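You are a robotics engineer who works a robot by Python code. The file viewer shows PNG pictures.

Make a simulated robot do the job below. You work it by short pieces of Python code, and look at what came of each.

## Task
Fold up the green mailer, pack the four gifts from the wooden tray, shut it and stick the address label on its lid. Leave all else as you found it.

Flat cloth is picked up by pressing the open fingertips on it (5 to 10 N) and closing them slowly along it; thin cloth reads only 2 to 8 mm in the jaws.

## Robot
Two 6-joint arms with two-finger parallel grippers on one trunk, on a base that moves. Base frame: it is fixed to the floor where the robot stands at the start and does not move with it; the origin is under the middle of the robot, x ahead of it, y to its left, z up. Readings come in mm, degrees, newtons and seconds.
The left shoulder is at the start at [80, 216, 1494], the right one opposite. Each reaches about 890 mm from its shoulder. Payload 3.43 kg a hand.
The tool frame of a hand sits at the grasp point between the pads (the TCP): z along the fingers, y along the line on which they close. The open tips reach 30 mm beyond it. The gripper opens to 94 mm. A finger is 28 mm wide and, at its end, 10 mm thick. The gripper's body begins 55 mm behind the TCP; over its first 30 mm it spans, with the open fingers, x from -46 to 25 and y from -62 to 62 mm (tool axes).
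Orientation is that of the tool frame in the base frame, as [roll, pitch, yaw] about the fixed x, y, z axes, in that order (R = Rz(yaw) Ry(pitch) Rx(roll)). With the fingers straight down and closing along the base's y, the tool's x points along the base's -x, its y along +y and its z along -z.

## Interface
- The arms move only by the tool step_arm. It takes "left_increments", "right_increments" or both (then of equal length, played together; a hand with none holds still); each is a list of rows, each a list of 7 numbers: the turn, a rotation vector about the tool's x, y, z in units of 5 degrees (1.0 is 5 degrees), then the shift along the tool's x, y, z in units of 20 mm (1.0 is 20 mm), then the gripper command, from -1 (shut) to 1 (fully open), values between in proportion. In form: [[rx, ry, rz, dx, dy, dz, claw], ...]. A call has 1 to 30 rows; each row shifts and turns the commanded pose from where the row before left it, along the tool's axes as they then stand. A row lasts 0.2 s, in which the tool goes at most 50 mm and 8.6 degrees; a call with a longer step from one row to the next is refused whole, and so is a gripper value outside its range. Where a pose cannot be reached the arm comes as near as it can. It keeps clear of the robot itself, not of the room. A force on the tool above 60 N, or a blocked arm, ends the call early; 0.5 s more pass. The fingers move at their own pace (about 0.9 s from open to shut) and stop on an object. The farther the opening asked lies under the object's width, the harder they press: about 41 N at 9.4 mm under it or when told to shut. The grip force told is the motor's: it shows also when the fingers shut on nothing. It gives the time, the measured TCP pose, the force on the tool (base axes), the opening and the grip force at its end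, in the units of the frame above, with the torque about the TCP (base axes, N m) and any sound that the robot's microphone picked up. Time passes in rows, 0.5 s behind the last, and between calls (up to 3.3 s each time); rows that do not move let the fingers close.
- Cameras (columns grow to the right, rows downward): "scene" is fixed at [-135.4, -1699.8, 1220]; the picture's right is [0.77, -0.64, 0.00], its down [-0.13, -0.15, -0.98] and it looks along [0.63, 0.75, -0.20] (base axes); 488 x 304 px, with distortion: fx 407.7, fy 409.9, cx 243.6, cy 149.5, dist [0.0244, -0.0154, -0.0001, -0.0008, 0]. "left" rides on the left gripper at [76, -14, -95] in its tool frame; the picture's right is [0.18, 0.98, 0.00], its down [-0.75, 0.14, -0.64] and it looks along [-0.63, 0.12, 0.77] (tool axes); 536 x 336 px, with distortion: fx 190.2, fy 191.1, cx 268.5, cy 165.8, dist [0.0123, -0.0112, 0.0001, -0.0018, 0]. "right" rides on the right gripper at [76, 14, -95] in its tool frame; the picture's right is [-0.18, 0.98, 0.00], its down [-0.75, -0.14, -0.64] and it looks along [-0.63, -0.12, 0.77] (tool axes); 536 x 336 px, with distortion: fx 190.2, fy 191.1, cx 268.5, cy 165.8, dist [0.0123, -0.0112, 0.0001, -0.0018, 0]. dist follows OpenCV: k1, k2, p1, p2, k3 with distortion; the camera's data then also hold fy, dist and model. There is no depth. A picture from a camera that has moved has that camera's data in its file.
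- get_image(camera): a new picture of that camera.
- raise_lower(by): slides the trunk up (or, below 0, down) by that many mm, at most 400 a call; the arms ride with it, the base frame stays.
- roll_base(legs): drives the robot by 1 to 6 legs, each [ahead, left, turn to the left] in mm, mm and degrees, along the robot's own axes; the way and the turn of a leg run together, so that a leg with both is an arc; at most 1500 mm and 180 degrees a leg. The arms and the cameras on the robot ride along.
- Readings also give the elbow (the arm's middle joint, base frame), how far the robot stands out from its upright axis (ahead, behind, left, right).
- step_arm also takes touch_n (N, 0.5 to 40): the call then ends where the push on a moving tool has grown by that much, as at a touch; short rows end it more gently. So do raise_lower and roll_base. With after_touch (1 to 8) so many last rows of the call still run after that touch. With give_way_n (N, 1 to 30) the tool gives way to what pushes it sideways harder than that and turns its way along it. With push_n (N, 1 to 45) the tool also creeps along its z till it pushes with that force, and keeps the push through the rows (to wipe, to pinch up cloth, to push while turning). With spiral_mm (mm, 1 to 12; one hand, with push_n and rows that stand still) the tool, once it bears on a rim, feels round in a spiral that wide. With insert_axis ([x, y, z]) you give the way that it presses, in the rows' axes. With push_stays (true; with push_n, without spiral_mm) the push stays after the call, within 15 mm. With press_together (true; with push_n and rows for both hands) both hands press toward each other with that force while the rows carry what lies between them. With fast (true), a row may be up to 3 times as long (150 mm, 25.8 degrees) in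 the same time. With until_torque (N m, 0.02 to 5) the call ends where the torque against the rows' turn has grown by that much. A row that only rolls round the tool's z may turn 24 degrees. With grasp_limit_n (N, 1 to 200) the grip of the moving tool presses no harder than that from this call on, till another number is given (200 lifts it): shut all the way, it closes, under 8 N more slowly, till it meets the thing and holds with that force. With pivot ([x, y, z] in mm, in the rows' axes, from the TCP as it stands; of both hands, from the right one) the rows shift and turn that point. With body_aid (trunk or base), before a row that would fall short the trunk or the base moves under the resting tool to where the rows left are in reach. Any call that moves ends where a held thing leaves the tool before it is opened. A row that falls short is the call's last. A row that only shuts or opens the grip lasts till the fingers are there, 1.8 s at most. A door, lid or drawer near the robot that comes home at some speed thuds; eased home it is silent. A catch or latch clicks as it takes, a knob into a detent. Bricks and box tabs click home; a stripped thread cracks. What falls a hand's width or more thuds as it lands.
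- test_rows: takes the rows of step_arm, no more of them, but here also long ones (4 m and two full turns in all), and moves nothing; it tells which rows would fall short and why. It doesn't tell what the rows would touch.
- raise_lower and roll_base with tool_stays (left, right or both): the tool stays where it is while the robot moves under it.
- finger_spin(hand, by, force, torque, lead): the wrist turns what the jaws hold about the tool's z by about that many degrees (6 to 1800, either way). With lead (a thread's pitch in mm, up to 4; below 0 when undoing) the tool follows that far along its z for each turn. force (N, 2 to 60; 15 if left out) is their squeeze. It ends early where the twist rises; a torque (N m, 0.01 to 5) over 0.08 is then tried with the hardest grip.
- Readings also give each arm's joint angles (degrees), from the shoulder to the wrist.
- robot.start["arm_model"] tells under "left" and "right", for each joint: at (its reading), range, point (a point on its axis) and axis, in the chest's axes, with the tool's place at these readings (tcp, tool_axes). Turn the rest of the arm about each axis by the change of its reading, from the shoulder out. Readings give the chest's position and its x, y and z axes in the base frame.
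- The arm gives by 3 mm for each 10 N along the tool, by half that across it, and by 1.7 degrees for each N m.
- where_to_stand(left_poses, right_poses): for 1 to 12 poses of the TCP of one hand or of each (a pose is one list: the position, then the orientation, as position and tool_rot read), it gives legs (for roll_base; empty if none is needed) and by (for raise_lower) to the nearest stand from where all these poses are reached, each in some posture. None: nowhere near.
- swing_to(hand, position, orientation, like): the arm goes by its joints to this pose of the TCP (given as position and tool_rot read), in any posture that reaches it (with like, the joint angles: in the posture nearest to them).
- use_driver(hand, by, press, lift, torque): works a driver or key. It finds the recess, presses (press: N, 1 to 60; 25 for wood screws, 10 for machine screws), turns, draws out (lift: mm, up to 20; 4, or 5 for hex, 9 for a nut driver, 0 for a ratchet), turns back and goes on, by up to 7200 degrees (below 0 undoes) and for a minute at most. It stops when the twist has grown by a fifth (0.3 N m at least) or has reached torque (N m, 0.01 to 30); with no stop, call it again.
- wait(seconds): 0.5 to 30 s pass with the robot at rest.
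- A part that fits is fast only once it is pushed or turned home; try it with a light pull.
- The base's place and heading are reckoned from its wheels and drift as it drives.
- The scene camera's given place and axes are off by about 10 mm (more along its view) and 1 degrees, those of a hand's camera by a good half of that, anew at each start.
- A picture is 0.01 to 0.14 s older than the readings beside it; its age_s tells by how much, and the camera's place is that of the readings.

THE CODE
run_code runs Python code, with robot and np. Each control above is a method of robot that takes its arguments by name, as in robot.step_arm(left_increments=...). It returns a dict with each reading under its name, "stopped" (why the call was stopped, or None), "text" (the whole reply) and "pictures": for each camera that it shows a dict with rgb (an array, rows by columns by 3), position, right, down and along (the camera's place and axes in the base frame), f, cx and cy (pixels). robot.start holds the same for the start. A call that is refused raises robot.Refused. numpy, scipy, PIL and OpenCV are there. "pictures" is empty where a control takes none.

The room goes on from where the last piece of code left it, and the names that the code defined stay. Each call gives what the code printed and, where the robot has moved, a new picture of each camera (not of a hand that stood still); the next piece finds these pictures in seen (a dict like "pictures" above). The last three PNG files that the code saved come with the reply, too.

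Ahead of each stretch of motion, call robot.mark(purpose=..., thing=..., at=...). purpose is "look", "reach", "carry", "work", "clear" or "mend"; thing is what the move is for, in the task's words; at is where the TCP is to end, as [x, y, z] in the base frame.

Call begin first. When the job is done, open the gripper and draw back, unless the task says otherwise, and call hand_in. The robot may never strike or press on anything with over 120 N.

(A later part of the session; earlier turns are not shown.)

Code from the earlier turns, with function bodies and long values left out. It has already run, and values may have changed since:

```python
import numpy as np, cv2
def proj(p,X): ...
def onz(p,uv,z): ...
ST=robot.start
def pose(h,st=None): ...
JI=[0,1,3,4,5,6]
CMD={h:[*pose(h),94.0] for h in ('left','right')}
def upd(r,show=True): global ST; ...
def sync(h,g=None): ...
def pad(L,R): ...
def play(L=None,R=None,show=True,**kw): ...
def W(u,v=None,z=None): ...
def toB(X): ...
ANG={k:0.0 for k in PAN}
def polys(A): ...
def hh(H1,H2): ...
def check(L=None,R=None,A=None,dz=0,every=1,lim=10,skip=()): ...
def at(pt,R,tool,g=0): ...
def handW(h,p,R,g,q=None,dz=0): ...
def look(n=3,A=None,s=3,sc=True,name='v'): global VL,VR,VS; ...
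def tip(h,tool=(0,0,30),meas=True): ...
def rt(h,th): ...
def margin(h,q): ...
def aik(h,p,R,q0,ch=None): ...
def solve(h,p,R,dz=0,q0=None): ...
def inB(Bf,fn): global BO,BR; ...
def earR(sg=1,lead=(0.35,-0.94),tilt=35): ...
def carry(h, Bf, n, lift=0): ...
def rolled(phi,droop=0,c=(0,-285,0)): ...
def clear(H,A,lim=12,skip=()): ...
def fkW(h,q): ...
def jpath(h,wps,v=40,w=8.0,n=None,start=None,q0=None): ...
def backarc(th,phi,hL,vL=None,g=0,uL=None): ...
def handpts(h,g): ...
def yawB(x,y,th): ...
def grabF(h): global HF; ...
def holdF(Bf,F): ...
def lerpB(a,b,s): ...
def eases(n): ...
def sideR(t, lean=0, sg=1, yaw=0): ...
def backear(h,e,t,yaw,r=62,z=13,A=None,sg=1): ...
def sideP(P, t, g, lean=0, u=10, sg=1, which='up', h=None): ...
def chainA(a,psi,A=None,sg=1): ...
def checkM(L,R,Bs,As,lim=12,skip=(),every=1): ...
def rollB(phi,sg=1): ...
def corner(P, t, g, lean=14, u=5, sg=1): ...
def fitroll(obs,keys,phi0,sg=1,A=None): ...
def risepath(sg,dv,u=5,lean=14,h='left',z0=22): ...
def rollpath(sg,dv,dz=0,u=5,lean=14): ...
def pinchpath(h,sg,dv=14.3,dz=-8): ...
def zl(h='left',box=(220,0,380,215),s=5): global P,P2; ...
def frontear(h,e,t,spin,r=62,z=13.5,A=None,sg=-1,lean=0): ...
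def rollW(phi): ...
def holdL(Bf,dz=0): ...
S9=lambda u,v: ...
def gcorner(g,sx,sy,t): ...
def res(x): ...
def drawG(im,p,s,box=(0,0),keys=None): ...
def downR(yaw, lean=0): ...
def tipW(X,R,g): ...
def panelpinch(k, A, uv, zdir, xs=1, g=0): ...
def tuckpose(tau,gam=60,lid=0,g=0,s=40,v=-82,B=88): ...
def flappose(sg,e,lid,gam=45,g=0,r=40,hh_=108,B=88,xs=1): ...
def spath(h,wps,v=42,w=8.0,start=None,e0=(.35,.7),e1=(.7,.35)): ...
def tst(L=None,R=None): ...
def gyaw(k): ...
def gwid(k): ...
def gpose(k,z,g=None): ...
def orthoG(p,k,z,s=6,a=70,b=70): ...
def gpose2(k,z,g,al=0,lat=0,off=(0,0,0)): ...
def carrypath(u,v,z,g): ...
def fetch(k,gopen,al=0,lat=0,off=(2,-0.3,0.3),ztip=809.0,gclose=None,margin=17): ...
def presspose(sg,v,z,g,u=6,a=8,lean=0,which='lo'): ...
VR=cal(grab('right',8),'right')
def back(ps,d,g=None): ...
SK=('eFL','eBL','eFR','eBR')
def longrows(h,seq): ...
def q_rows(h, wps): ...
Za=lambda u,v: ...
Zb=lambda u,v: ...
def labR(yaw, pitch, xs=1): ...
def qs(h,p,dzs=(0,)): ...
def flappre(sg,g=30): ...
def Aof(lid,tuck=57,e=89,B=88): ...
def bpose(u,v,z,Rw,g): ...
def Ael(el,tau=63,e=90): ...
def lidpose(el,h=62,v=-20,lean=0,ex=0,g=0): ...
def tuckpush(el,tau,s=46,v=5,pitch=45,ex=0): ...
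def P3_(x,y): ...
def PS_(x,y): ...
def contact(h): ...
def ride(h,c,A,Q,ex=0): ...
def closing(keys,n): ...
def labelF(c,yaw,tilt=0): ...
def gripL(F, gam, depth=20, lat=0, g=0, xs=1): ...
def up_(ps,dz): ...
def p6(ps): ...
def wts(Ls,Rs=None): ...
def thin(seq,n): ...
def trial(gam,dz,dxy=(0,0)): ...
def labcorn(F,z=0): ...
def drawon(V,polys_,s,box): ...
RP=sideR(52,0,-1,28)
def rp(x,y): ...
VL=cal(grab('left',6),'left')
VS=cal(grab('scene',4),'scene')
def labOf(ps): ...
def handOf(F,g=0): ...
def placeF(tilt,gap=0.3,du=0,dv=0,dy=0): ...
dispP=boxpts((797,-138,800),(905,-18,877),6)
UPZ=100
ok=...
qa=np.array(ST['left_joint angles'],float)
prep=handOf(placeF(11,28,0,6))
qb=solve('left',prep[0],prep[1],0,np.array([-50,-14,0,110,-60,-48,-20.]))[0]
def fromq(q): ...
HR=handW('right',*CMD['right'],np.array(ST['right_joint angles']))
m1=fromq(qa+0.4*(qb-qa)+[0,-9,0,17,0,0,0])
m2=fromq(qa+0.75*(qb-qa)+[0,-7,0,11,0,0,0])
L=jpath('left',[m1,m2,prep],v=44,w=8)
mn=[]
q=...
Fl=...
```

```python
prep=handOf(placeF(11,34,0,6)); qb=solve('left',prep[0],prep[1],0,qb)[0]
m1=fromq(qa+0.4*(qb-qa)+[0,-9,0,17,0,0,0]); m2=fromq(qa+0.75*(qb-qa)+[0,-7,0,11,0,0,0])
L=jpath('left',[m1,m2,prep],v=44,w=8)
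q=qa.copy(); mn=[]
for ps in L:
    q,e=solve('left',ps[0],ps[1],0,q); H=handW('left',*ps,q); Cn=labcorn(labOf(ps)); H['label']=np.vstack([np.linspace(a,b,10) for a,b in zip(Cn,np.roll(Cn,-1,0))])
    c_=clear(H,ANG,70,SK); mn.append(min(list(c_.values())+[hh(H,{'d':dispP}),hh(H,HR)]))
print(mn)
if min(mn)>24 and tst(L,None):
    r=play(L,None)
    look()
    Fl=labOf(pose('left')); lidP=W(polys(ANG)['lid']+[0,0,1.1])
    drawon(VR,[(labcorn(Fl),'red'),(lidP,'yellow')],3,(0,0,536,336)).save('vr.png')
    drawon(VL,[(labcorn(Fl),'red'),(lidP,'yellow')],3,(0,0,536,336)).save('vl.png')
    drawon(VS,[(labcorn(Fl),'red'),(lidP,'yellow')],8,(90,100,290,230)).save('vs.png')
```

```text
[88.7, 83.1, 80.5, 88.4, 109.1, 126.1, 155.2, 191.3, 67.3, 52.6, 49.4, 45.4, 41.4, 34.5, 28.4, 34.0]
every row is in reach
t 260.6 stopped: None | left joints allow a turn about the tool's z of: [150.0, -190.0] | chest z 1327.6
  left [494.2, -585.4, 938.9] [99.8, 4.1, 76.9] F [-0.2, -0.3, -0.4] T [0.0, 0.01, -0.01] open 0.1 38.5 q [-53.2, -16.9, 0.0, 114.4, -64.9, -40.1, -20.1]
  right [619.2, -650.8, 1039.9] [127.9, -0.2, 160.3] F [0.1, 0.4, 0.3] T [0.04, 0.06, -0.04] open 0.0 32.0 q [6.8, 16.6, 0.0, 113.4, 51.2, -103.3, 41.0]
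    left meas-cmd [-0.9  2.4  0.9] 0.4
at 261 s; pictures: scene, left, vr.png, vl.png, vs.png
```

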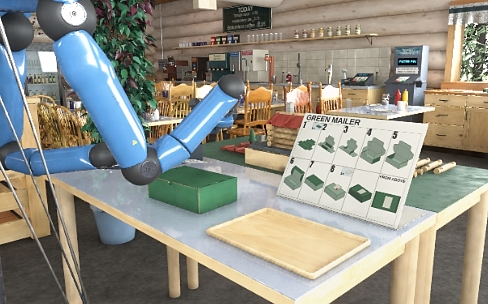

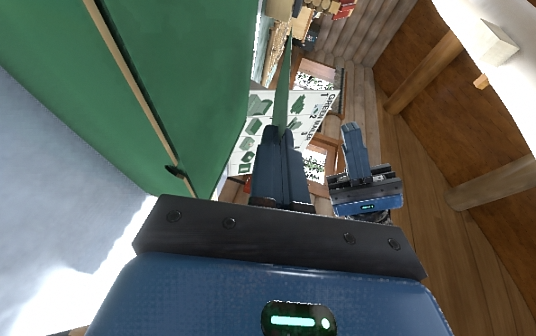

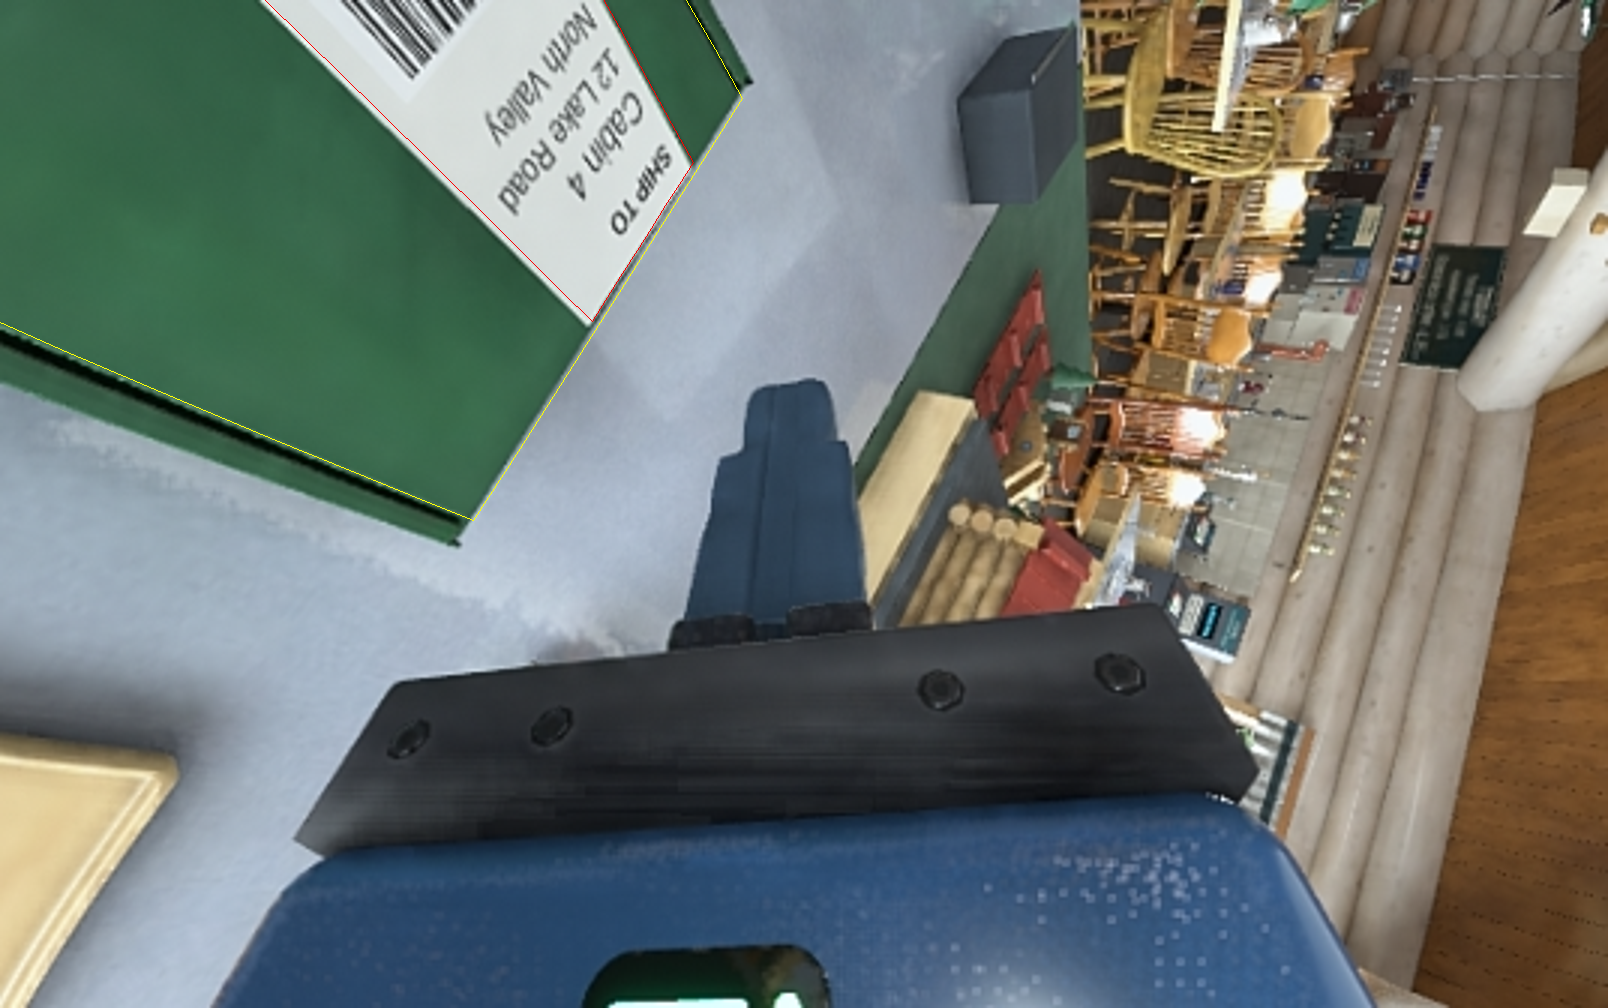

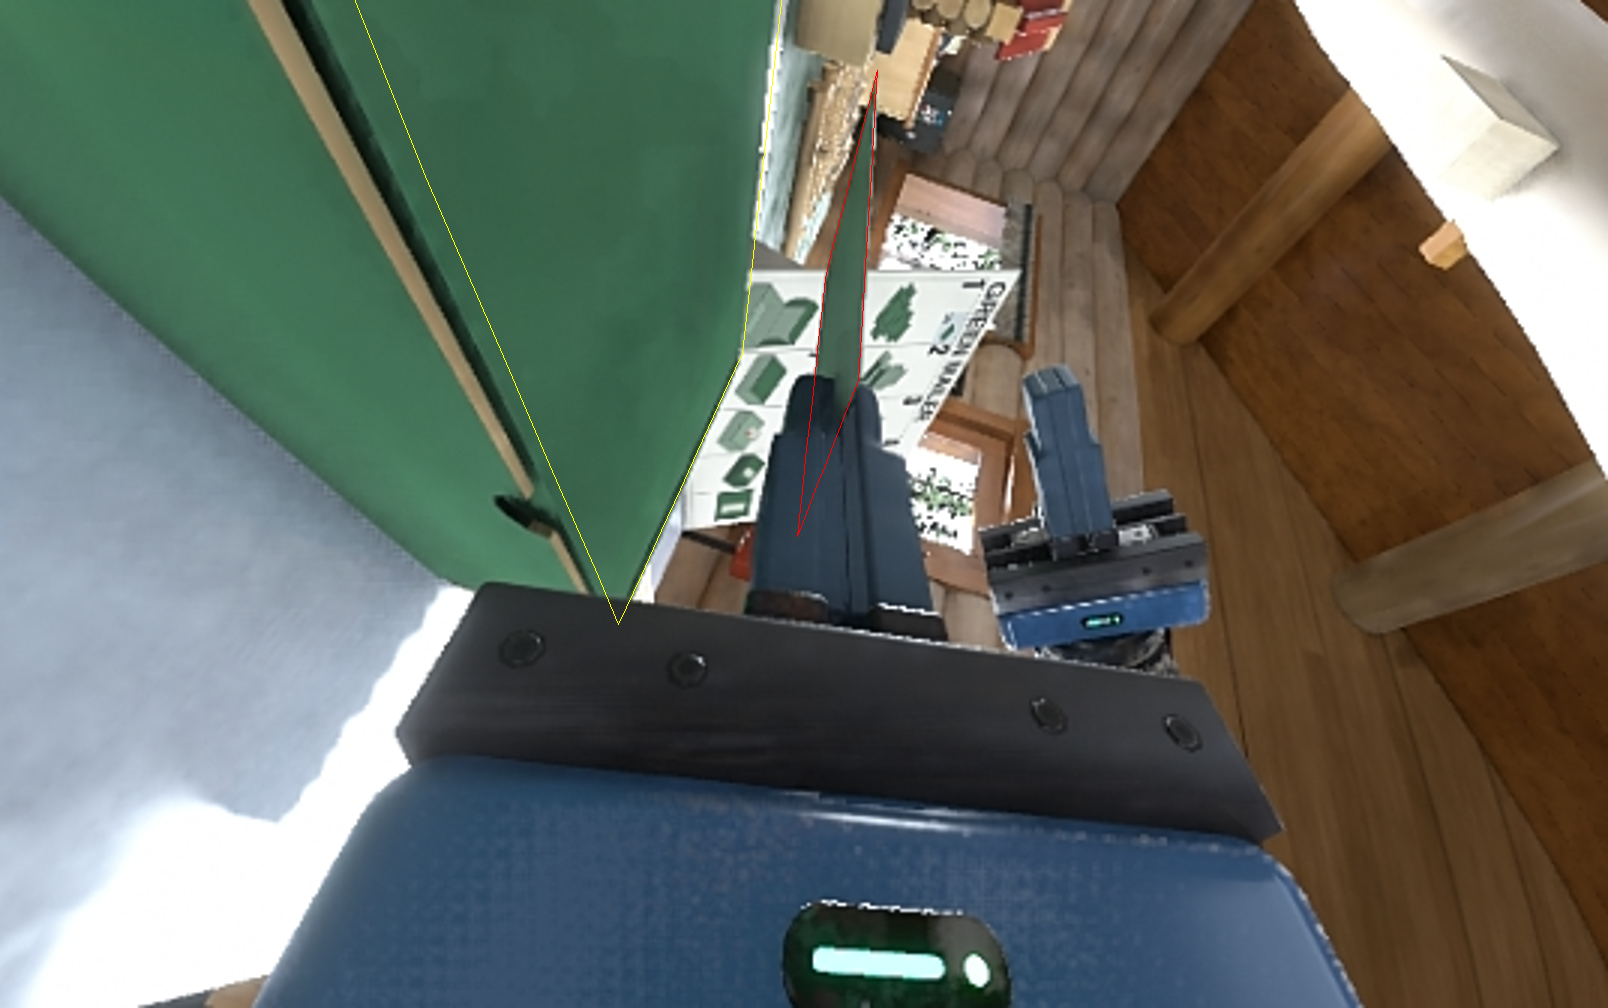

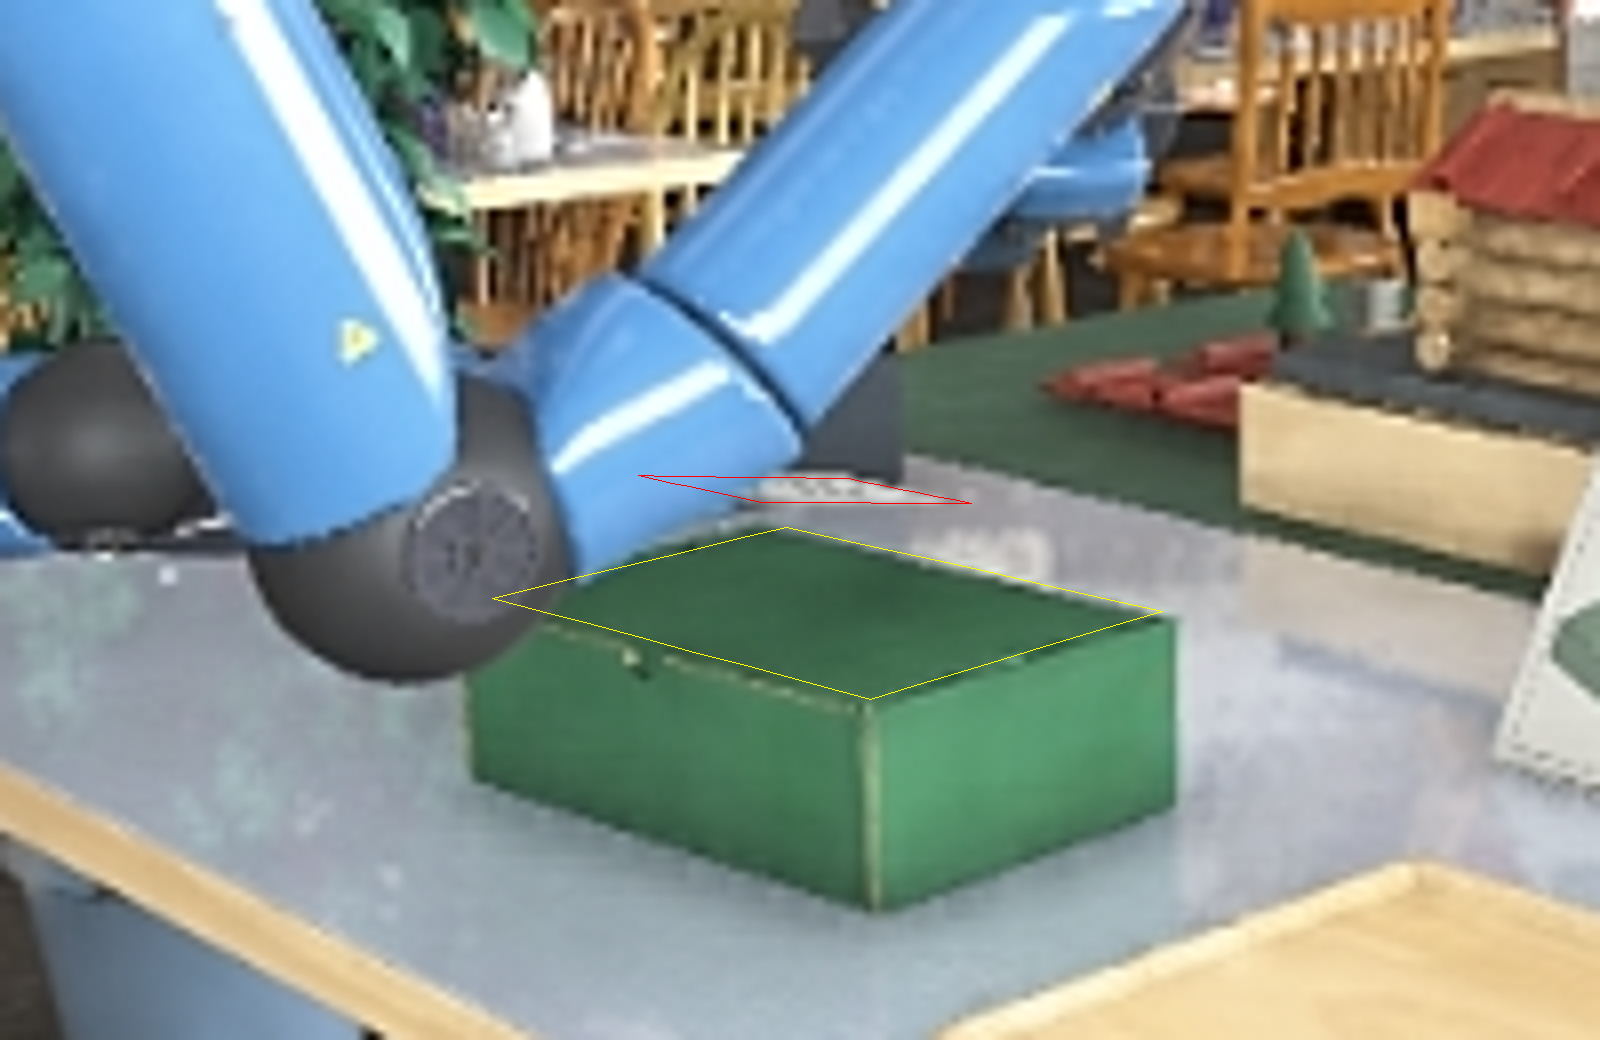

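```python
UC=2.5
Pp=handOf(placeF(11,2.0,0,0.0))
edge=np.array([0,10.,30]); edge=edge*[1,-np.sign(RP[2,1]),1]   # middle of the lower fingertip edge of the right hand
def pressR(u,v,z): return at((u,v,z),RP,edge,0)
hov=pressR(42,-3,100)
L=spath('left',[Pp],v=9,e0=(.5,),e1=(.7,.35)); R=spath('right',[pressR(50,-25,135),hov],v=28,e1=(.7,.35))
L,R=pad(L,R)
check(L,R,lim=20,skip=SK)
Fp=labOf(Pp)
for s_ in (14,-14): print('edge end',toB(hov[0]+RP@(edge+[s_,0,0])).round(1),(Fp[1].T@(hov[0]+RP@(edge+[s_,0,0])-Fp[0])).round(1))
print(tst(L+[back(Pp,30)],R))
```

```text
0  l q[-53, -17, 113, -65, -40, -19] {} r q[7, 16, 113, 51, -102, 40] {} hh 112.8
1  l q[-53, -16, 112, -67, -40, -18] {} r q[6, 14, 112, 50, -100, 38] {} hh 104.3
2  l q[-54, -16, 111, -68, -39, -16] {} r q[5, 12, 111, 49, -97, 36] {} hh 91.1
3  l q[-54, -16, 109, -69, -39, -14] {'f-:lid': 16.1} r q[4, 10, 109, 49, -94, 33] {} hh 78.4
4  l q[-54, -16, 108, -71, -39, -13] {'f-:F': 18.0, 'f-:lid': 11.2, 'f-:tuck': 15.5} r q[2, 8, 108, 48, -91, 32] {} hh 66.2
5  l q[-54, -16, 107, -71, -39, -12] {'f+:lid': 19.0, 'f-:F': 15.7, 'f-:lid': 8.7, 'f-:tuck': 13.1} r q[1, 6, 107, 47, -89, 31] {} hh 56.9
6  l q[-54, -16, 107, -71, -39, -12] {'f+:lid': 19.0, 'f-:F': 15.7, 'f-:lid': 8.7, 'f-:tuck': 13.1} r q[0, 6, 106, 47, -87, 30] {} hh 52.5
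edge end [ 29.6   3.6 100. ] [24.2  3.6 12.5]
edge end [ 54.4  -9.6 100. ] [48.4 -9.6 17.2]
every row is in reach
True
at 261 s; pictures: scene
```

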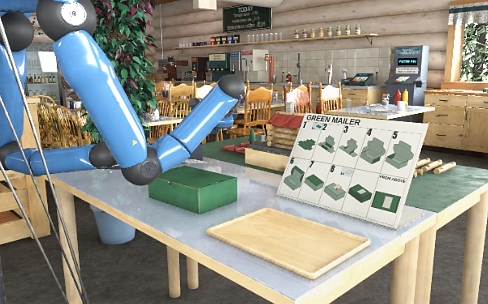

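```python
hov=pressR(60,-5,95)
R=spath('right',[pressR(62,-25,130),hov],v=28,e1=(.7,.35)); L,R=pad(L,R)
robot.mark(purpose='carry',thing='address label',at=Pp[0].round().tolist())
r=play(L,R)
def show():
    global Fl
    look()
    drawon(VR,[(labcorn(Fl),'red'),(lidP,'yellow')],3,(0,0,536,336)).save('vr.png')
    drawon(VL,[(labcorn(Fl),'red')],7,(180,0,340,220)).rotate(90,expand=True).save('vl.png')
    drawon(VS,[],12,(135,135,265,220)).save('vs.png')
Fl=labOf(pose('left')); print(toB(labcorn(Fl)).round(1), tip('right',edge+[14,0,0]).round(1))
show()
```

```text
t 262.4 stopped: None | left joints allow a turn about the tool's z of: [160.0, -180.0] / right joints allow a turn about the tool's z of: [140.0, -200.0] | chest z 1327.6
  left [497.2, -591.7, 906.1] [100.4, 4.0, 76.9] F [-0.6, 0.1, 0.1] T [0.0, 0.01, -0.03] open 0.1 38.0 q [-53.5, -15.7, 0.0, 107.9, -70.4, -38.5, -12.8]
  right [612.6, -605.0, 922.1] [128.0, -0.2, 160.8] F [-0.1, 0.3, -0.2] T [0.0, -0.01, 0.01] open 0.0 31.9 q [0.2, 8.2, 0.0, 101.8, 47.2, -86.2, 29.4]
    left meas-cmd [-0.3  1.8  0.1] 0.24
    right meas-cmd [-1.   1.  -0.3] 0.2
[[-52.  -35.7 103. ]
 [-51.9  39.3 103.3]
 [ 58.9  39.3  81.5]
 [ 58.9 -35.7  81.2]] [46.7  2.8 94.7]
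at 262 s; pictures: scene, right, left, vr.png, vl.png, vs.png
```

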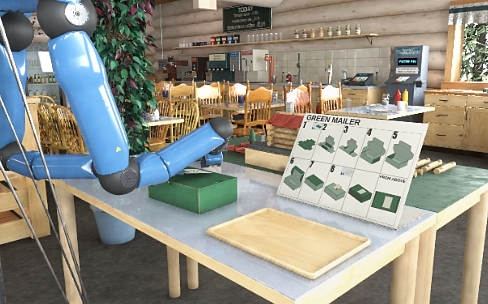

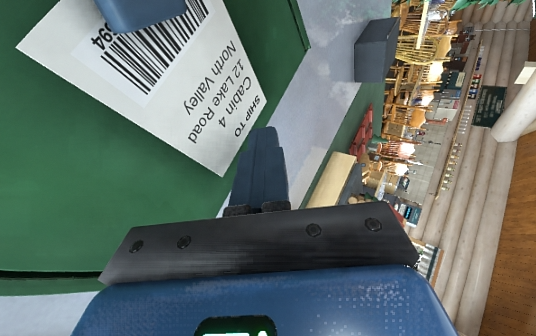

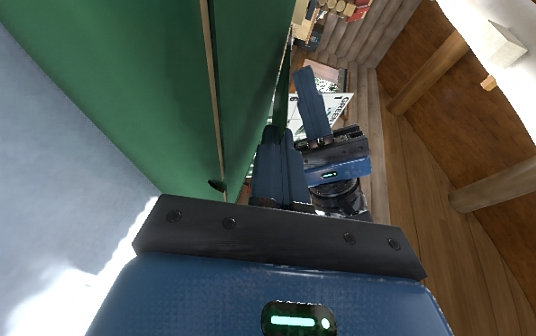

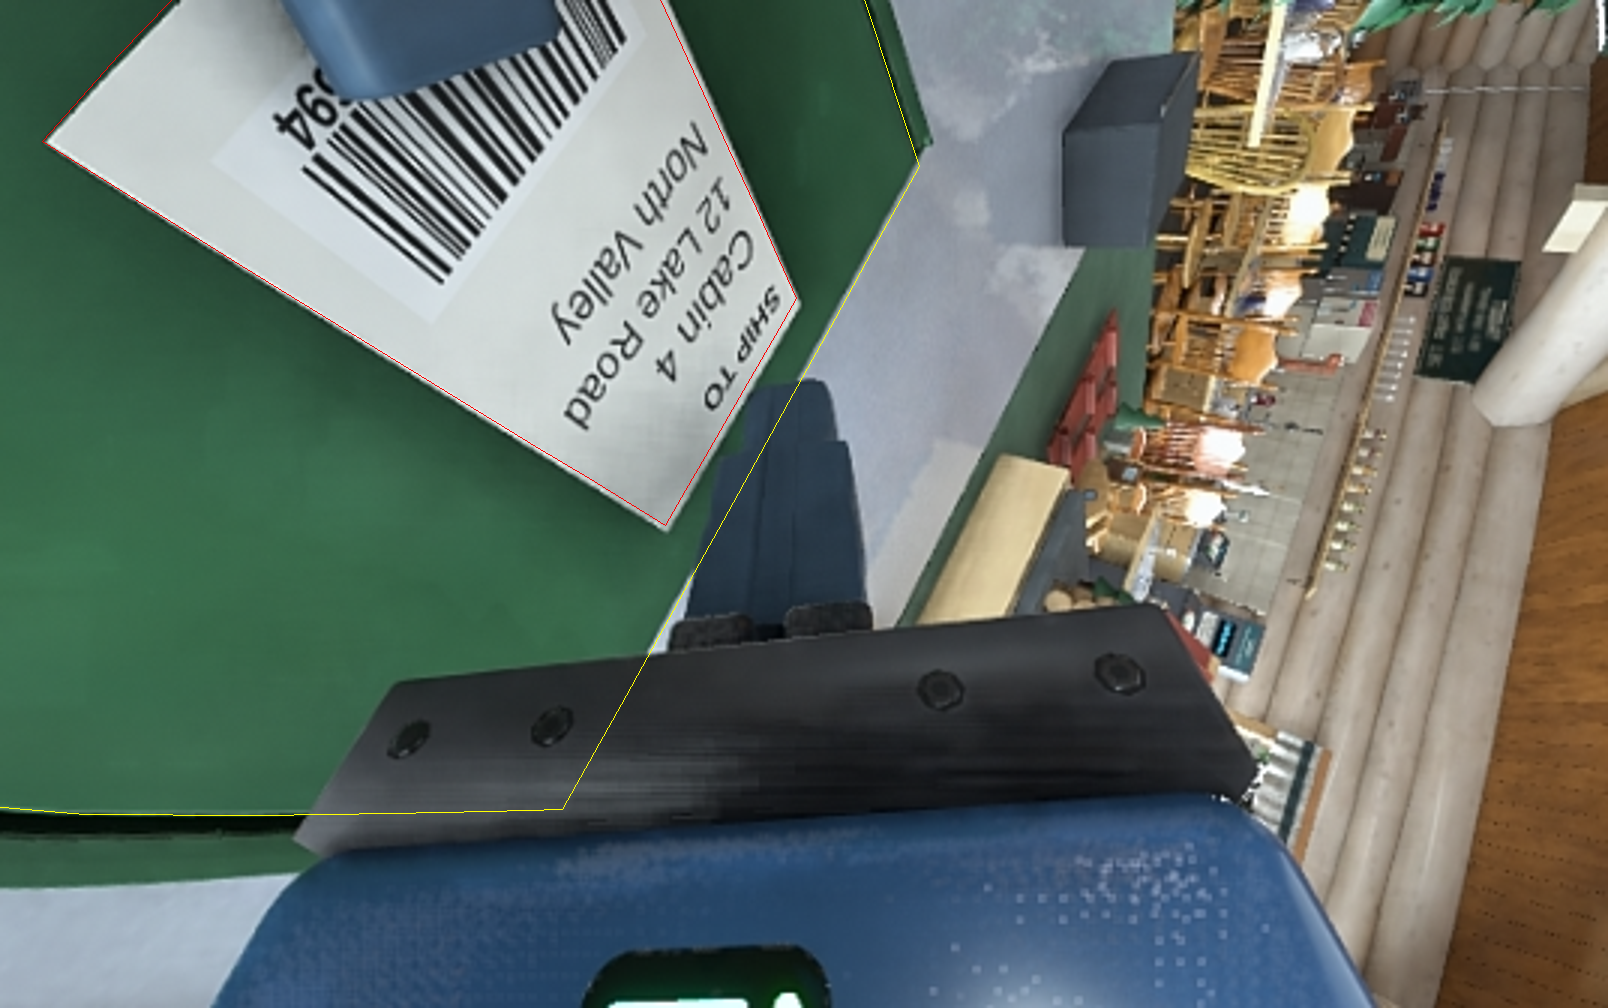

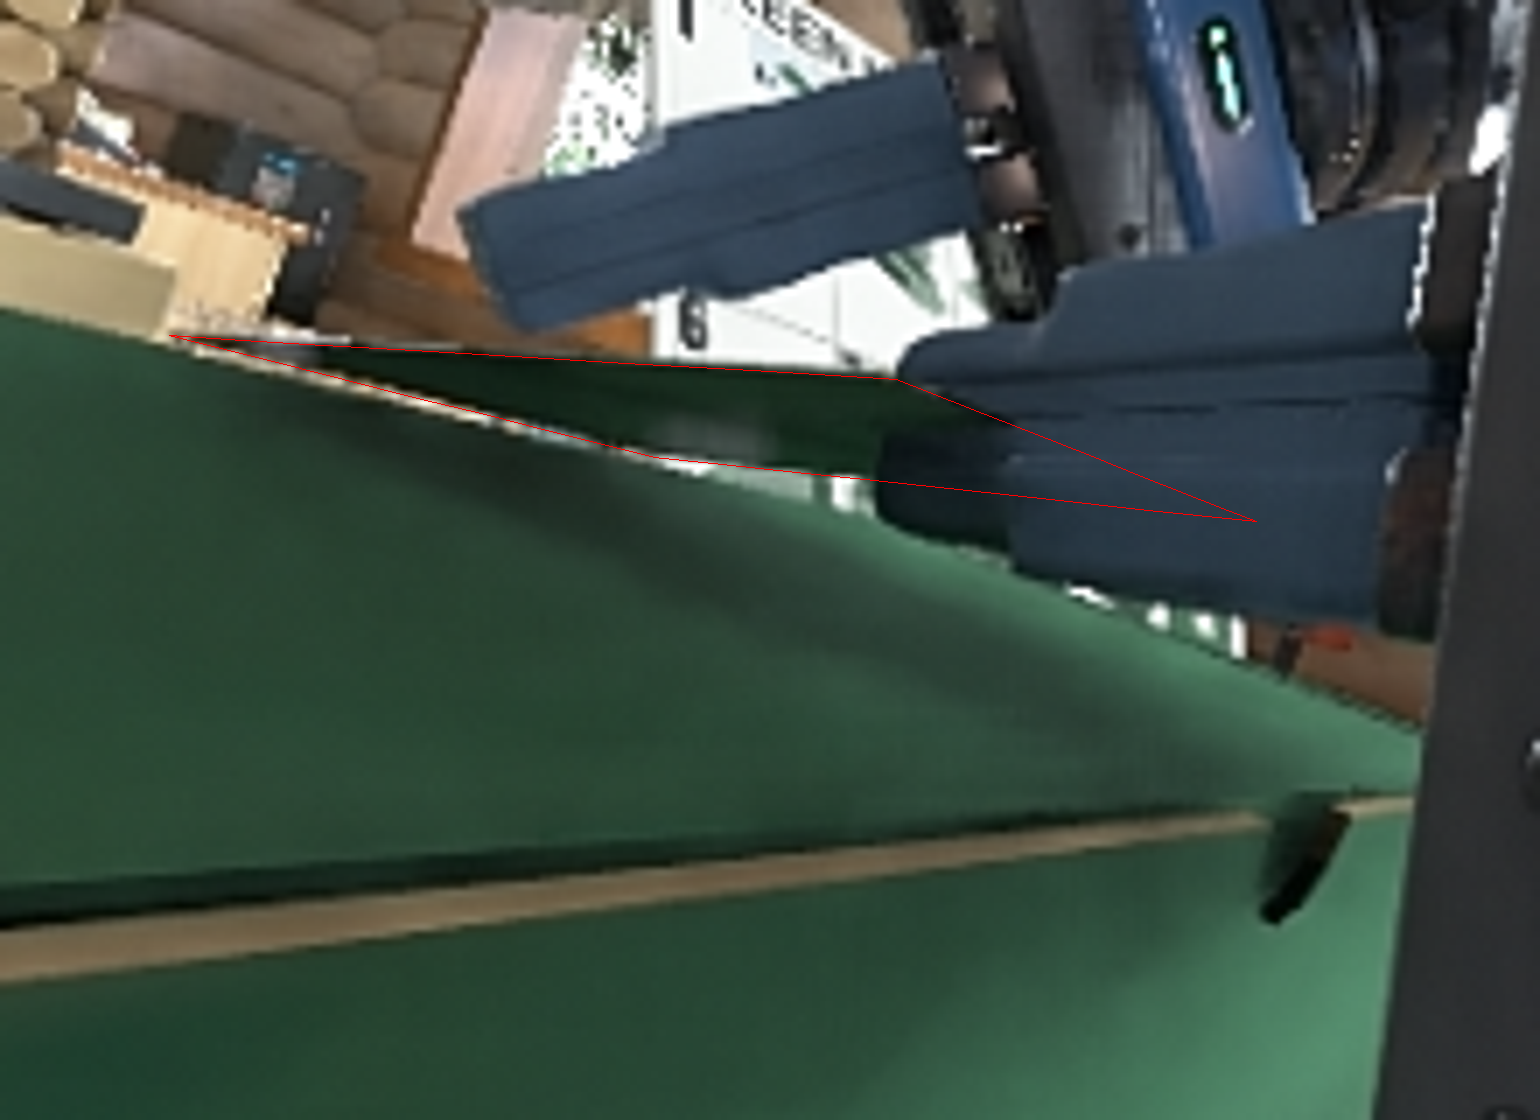

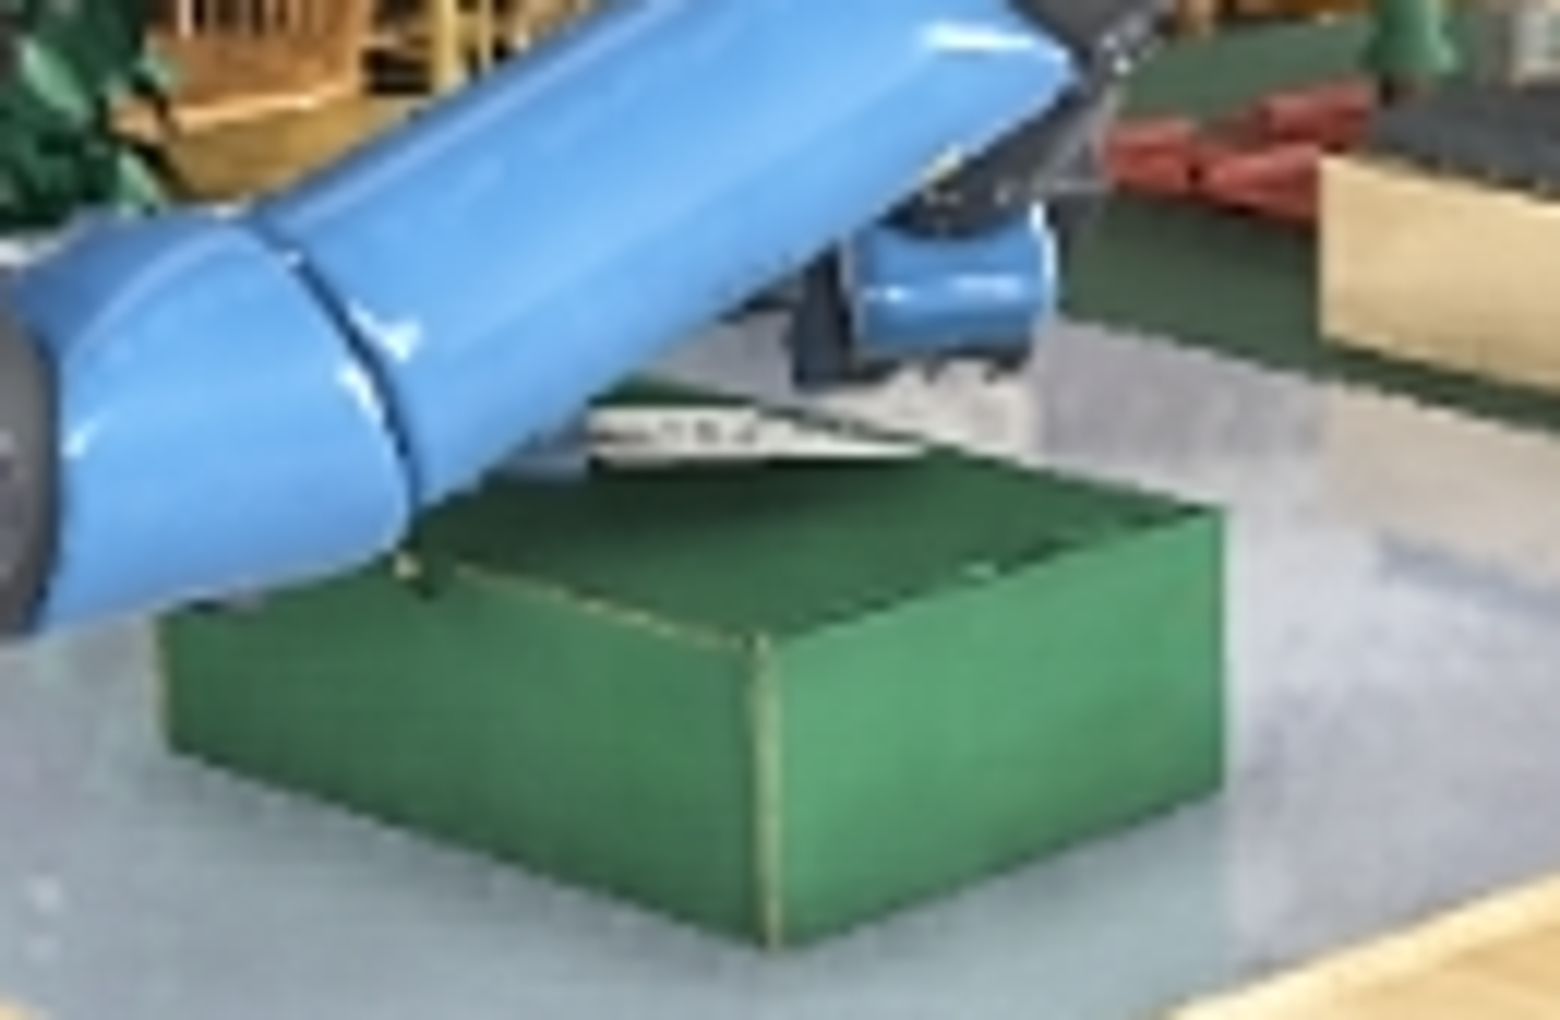

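```python
p,Q,g=CMD['left']; dirL=-labOf((p,Q))[1][:,0]
robot.mark(purpose='clear',thing='address label',at=(p+30*dirL).round().tolist())
r=play([(p,Q,7),(p+3*dirL,Q,7),(p+6*dirL,Q,7)],None)
show()
```

```text
t 263.6 stopped: None | left joints allow a turn about the tool's z of: [160.0, -180.0] | chest z 1327.5
  left [490.4, -593.4, 908.1] [100.4, 4.0, 77.0] F [-0.7, -0.3, 0.4] T [-0.02, 0.04, 0.02] open 5.8 0.1 q [-54.9, -16.1, 0.0, 108.5, -70.7, -39.9, -12.4]
  right [612.0, -603.9, 922.6] [128.0, -0.1, 160.8] F [-0.9, -0.7, 0.6] T [0.01, 0.01, -0.02] open 0.0 32.2 q [0.2, 8.2, 0.0, 101.9, 47.2, -86.3, 29.5]
    left meas-cmd [-1.3  1.   0.9] 0.24
at 264 s; pictures: scene, left, vr.png, vl.png, vs.png
```

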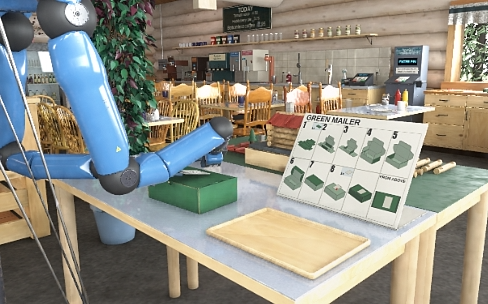

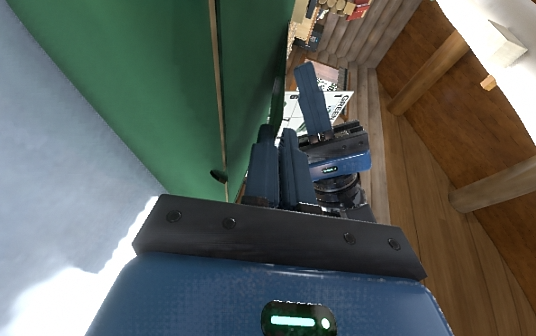

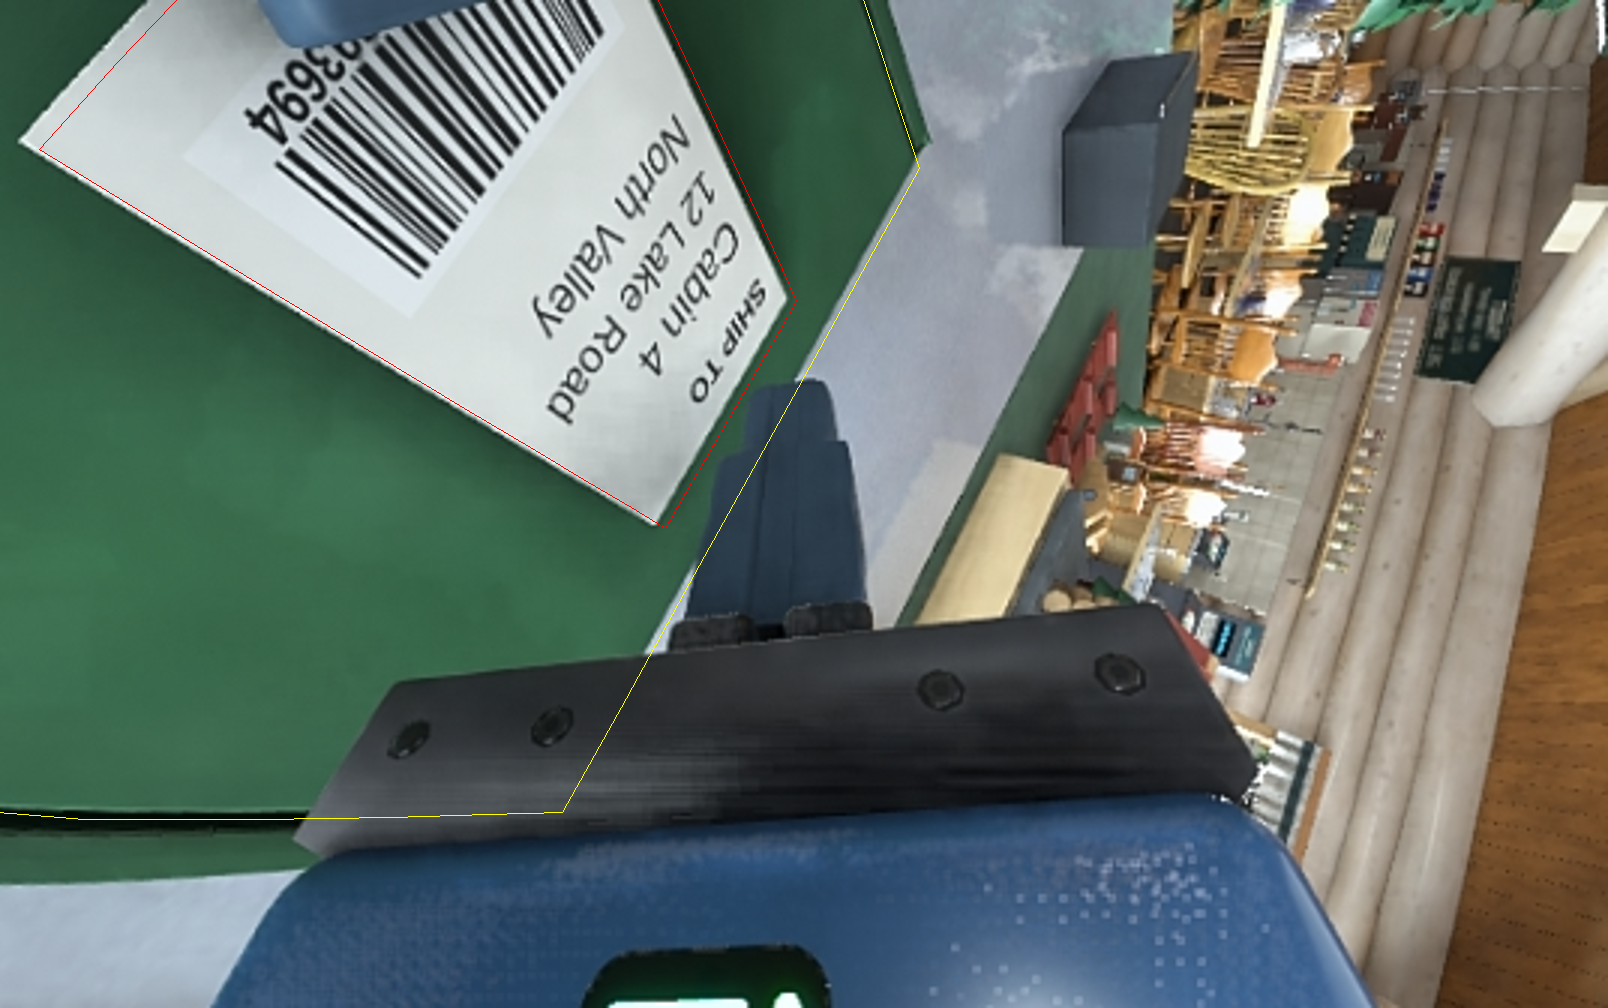

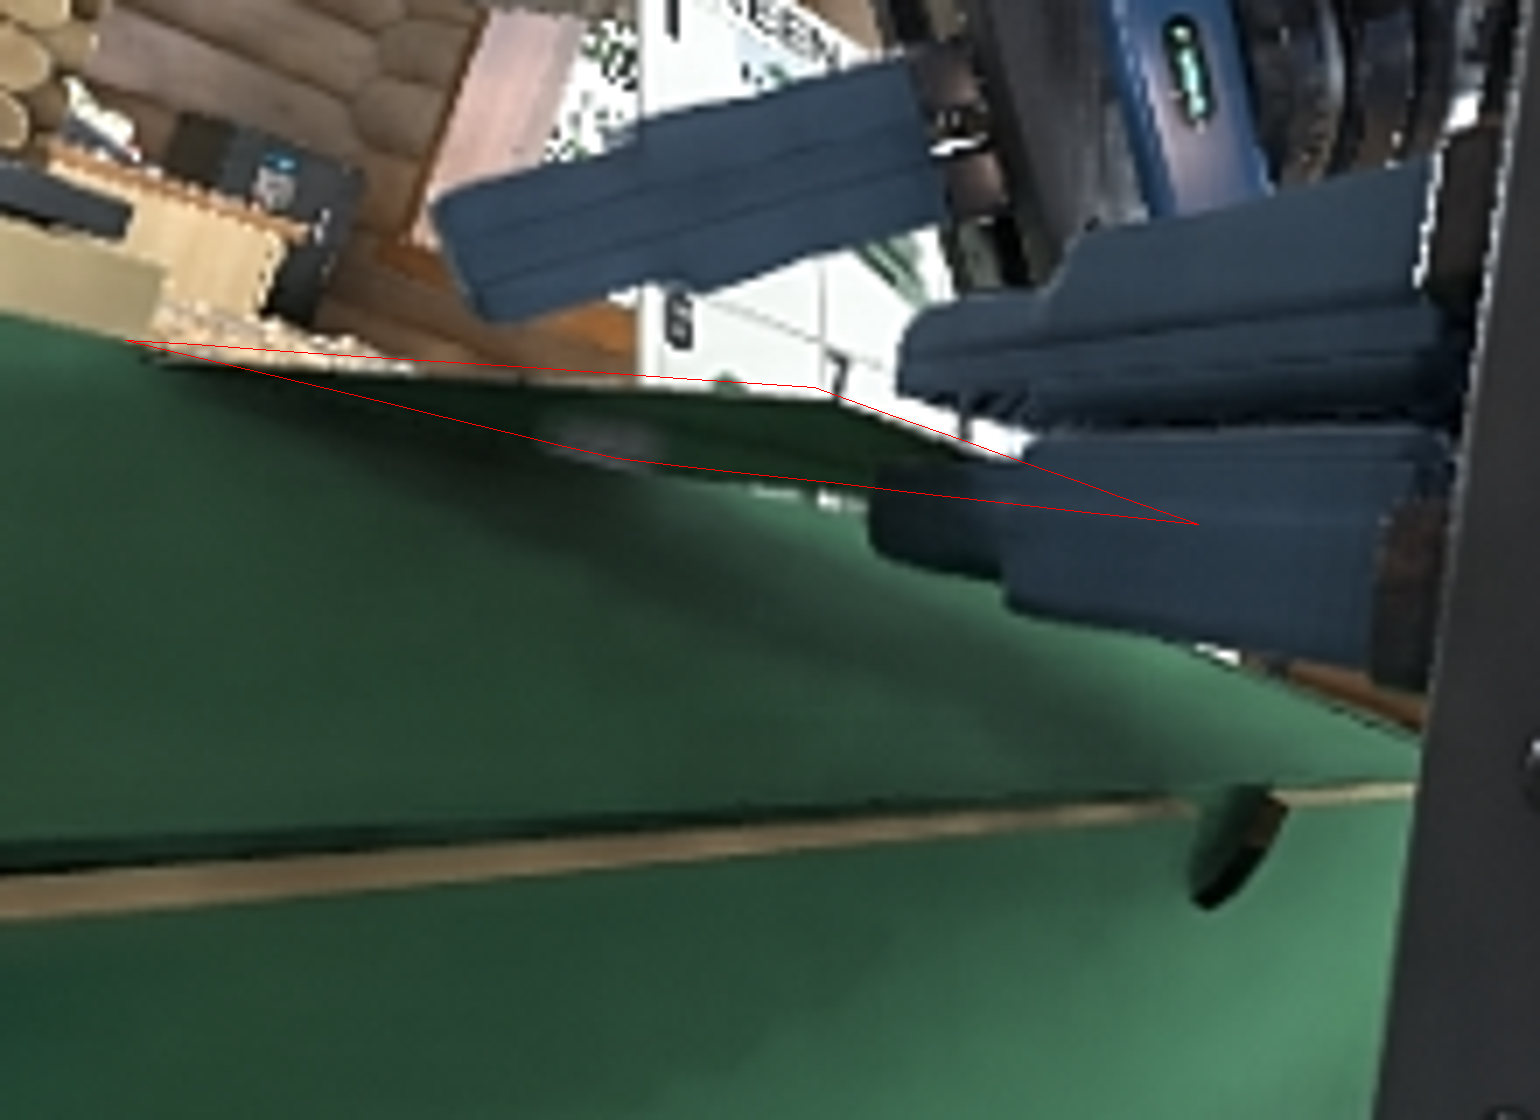

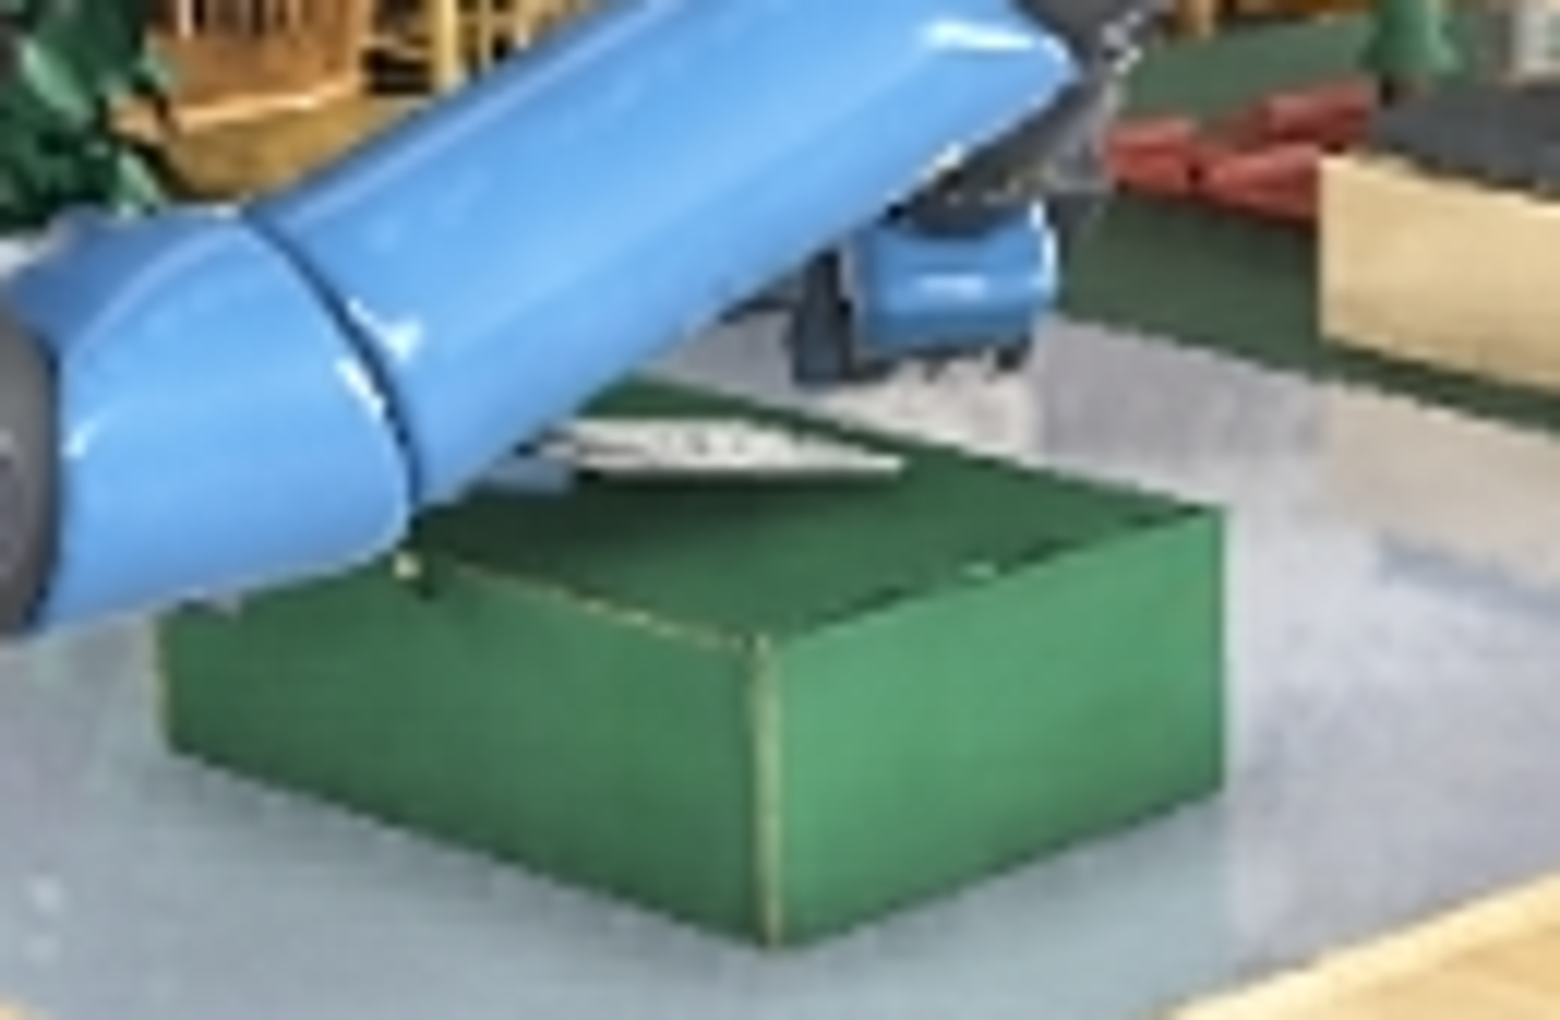

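```python
def labfit(V,show_=True):
    im=np.array(V['rgb'],float); m=((im.min(2)>110)&(im.max(2)-im.min(2)<28)).astype(np.uint8)
    n,lab=cv2.connectedComponents(m); c=proj(V,W(20,-25,83))[0].round().astype(int)
    return (lab==lab[c[1],c[0]]),im
def farcorners(V):
    m,im=labfit(V); ys,xs=np.nonzero(m); X=toB(np.vstack([onz(V,np.array([x,y],float),801.1+79.8) for x,y in zip(xs,ys)]))
    X=X[(X[:,0]<75)&(np.abs(X[:,1])<60)]
    far=[X[(X[:,1]>a)&(X[:,1]<a+12),0].max().round(1) for a in (-32,-6,20)]
    k=(X[:,0]>40); return far,X[k,1].min().round(1),X[k,1].max().round(1)
print(farcorners(VR))
p,Q,g=CMD['left']
r=play([(p+3*dirL,Q,7),(p+6*dirL,Q,7)],None)
show(); print(farcorners(VR))
```

```text
([np.float64(56.5), np.float64(56.8), np.float64(56.9)], np.float64(-36.4), np.float64(41.1))
t 264.5 stopped: None | left joints allow a turn about the tool's z of: [160.0, -180.0] | chest z 1327.5
  left [484.2, -593.0, 910.1] [100.4, 4.0, 76.9] F [-0.4, 0.1, -0.4] T [-0.03, -0.01, -0.02] open 5.8 0.1 q [-56.0, -16.7, 0.0, 109.3, -71.0, -41.0, -12.1]
  right [612.0, -603.9, 922.5] [128.0, -0.2, 160.8] F [0.6, -0.6, 0.2] T [-0.03, 0.0, -0.01] open 0.0 31.6 q [0.2, 8.2, 0.0, 101.9, 47.2, -86.3, 29.5]
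    left meas-cmd [-1.7  2.3  1.8] 0.24
([np.float64(53.9), np.float64(53.9), np.float64(54.0)], np.float64(-35.9), np.float64(41.5))
at 264 s; pictures: scene, left, vr.png, vl.png, vs.png
```

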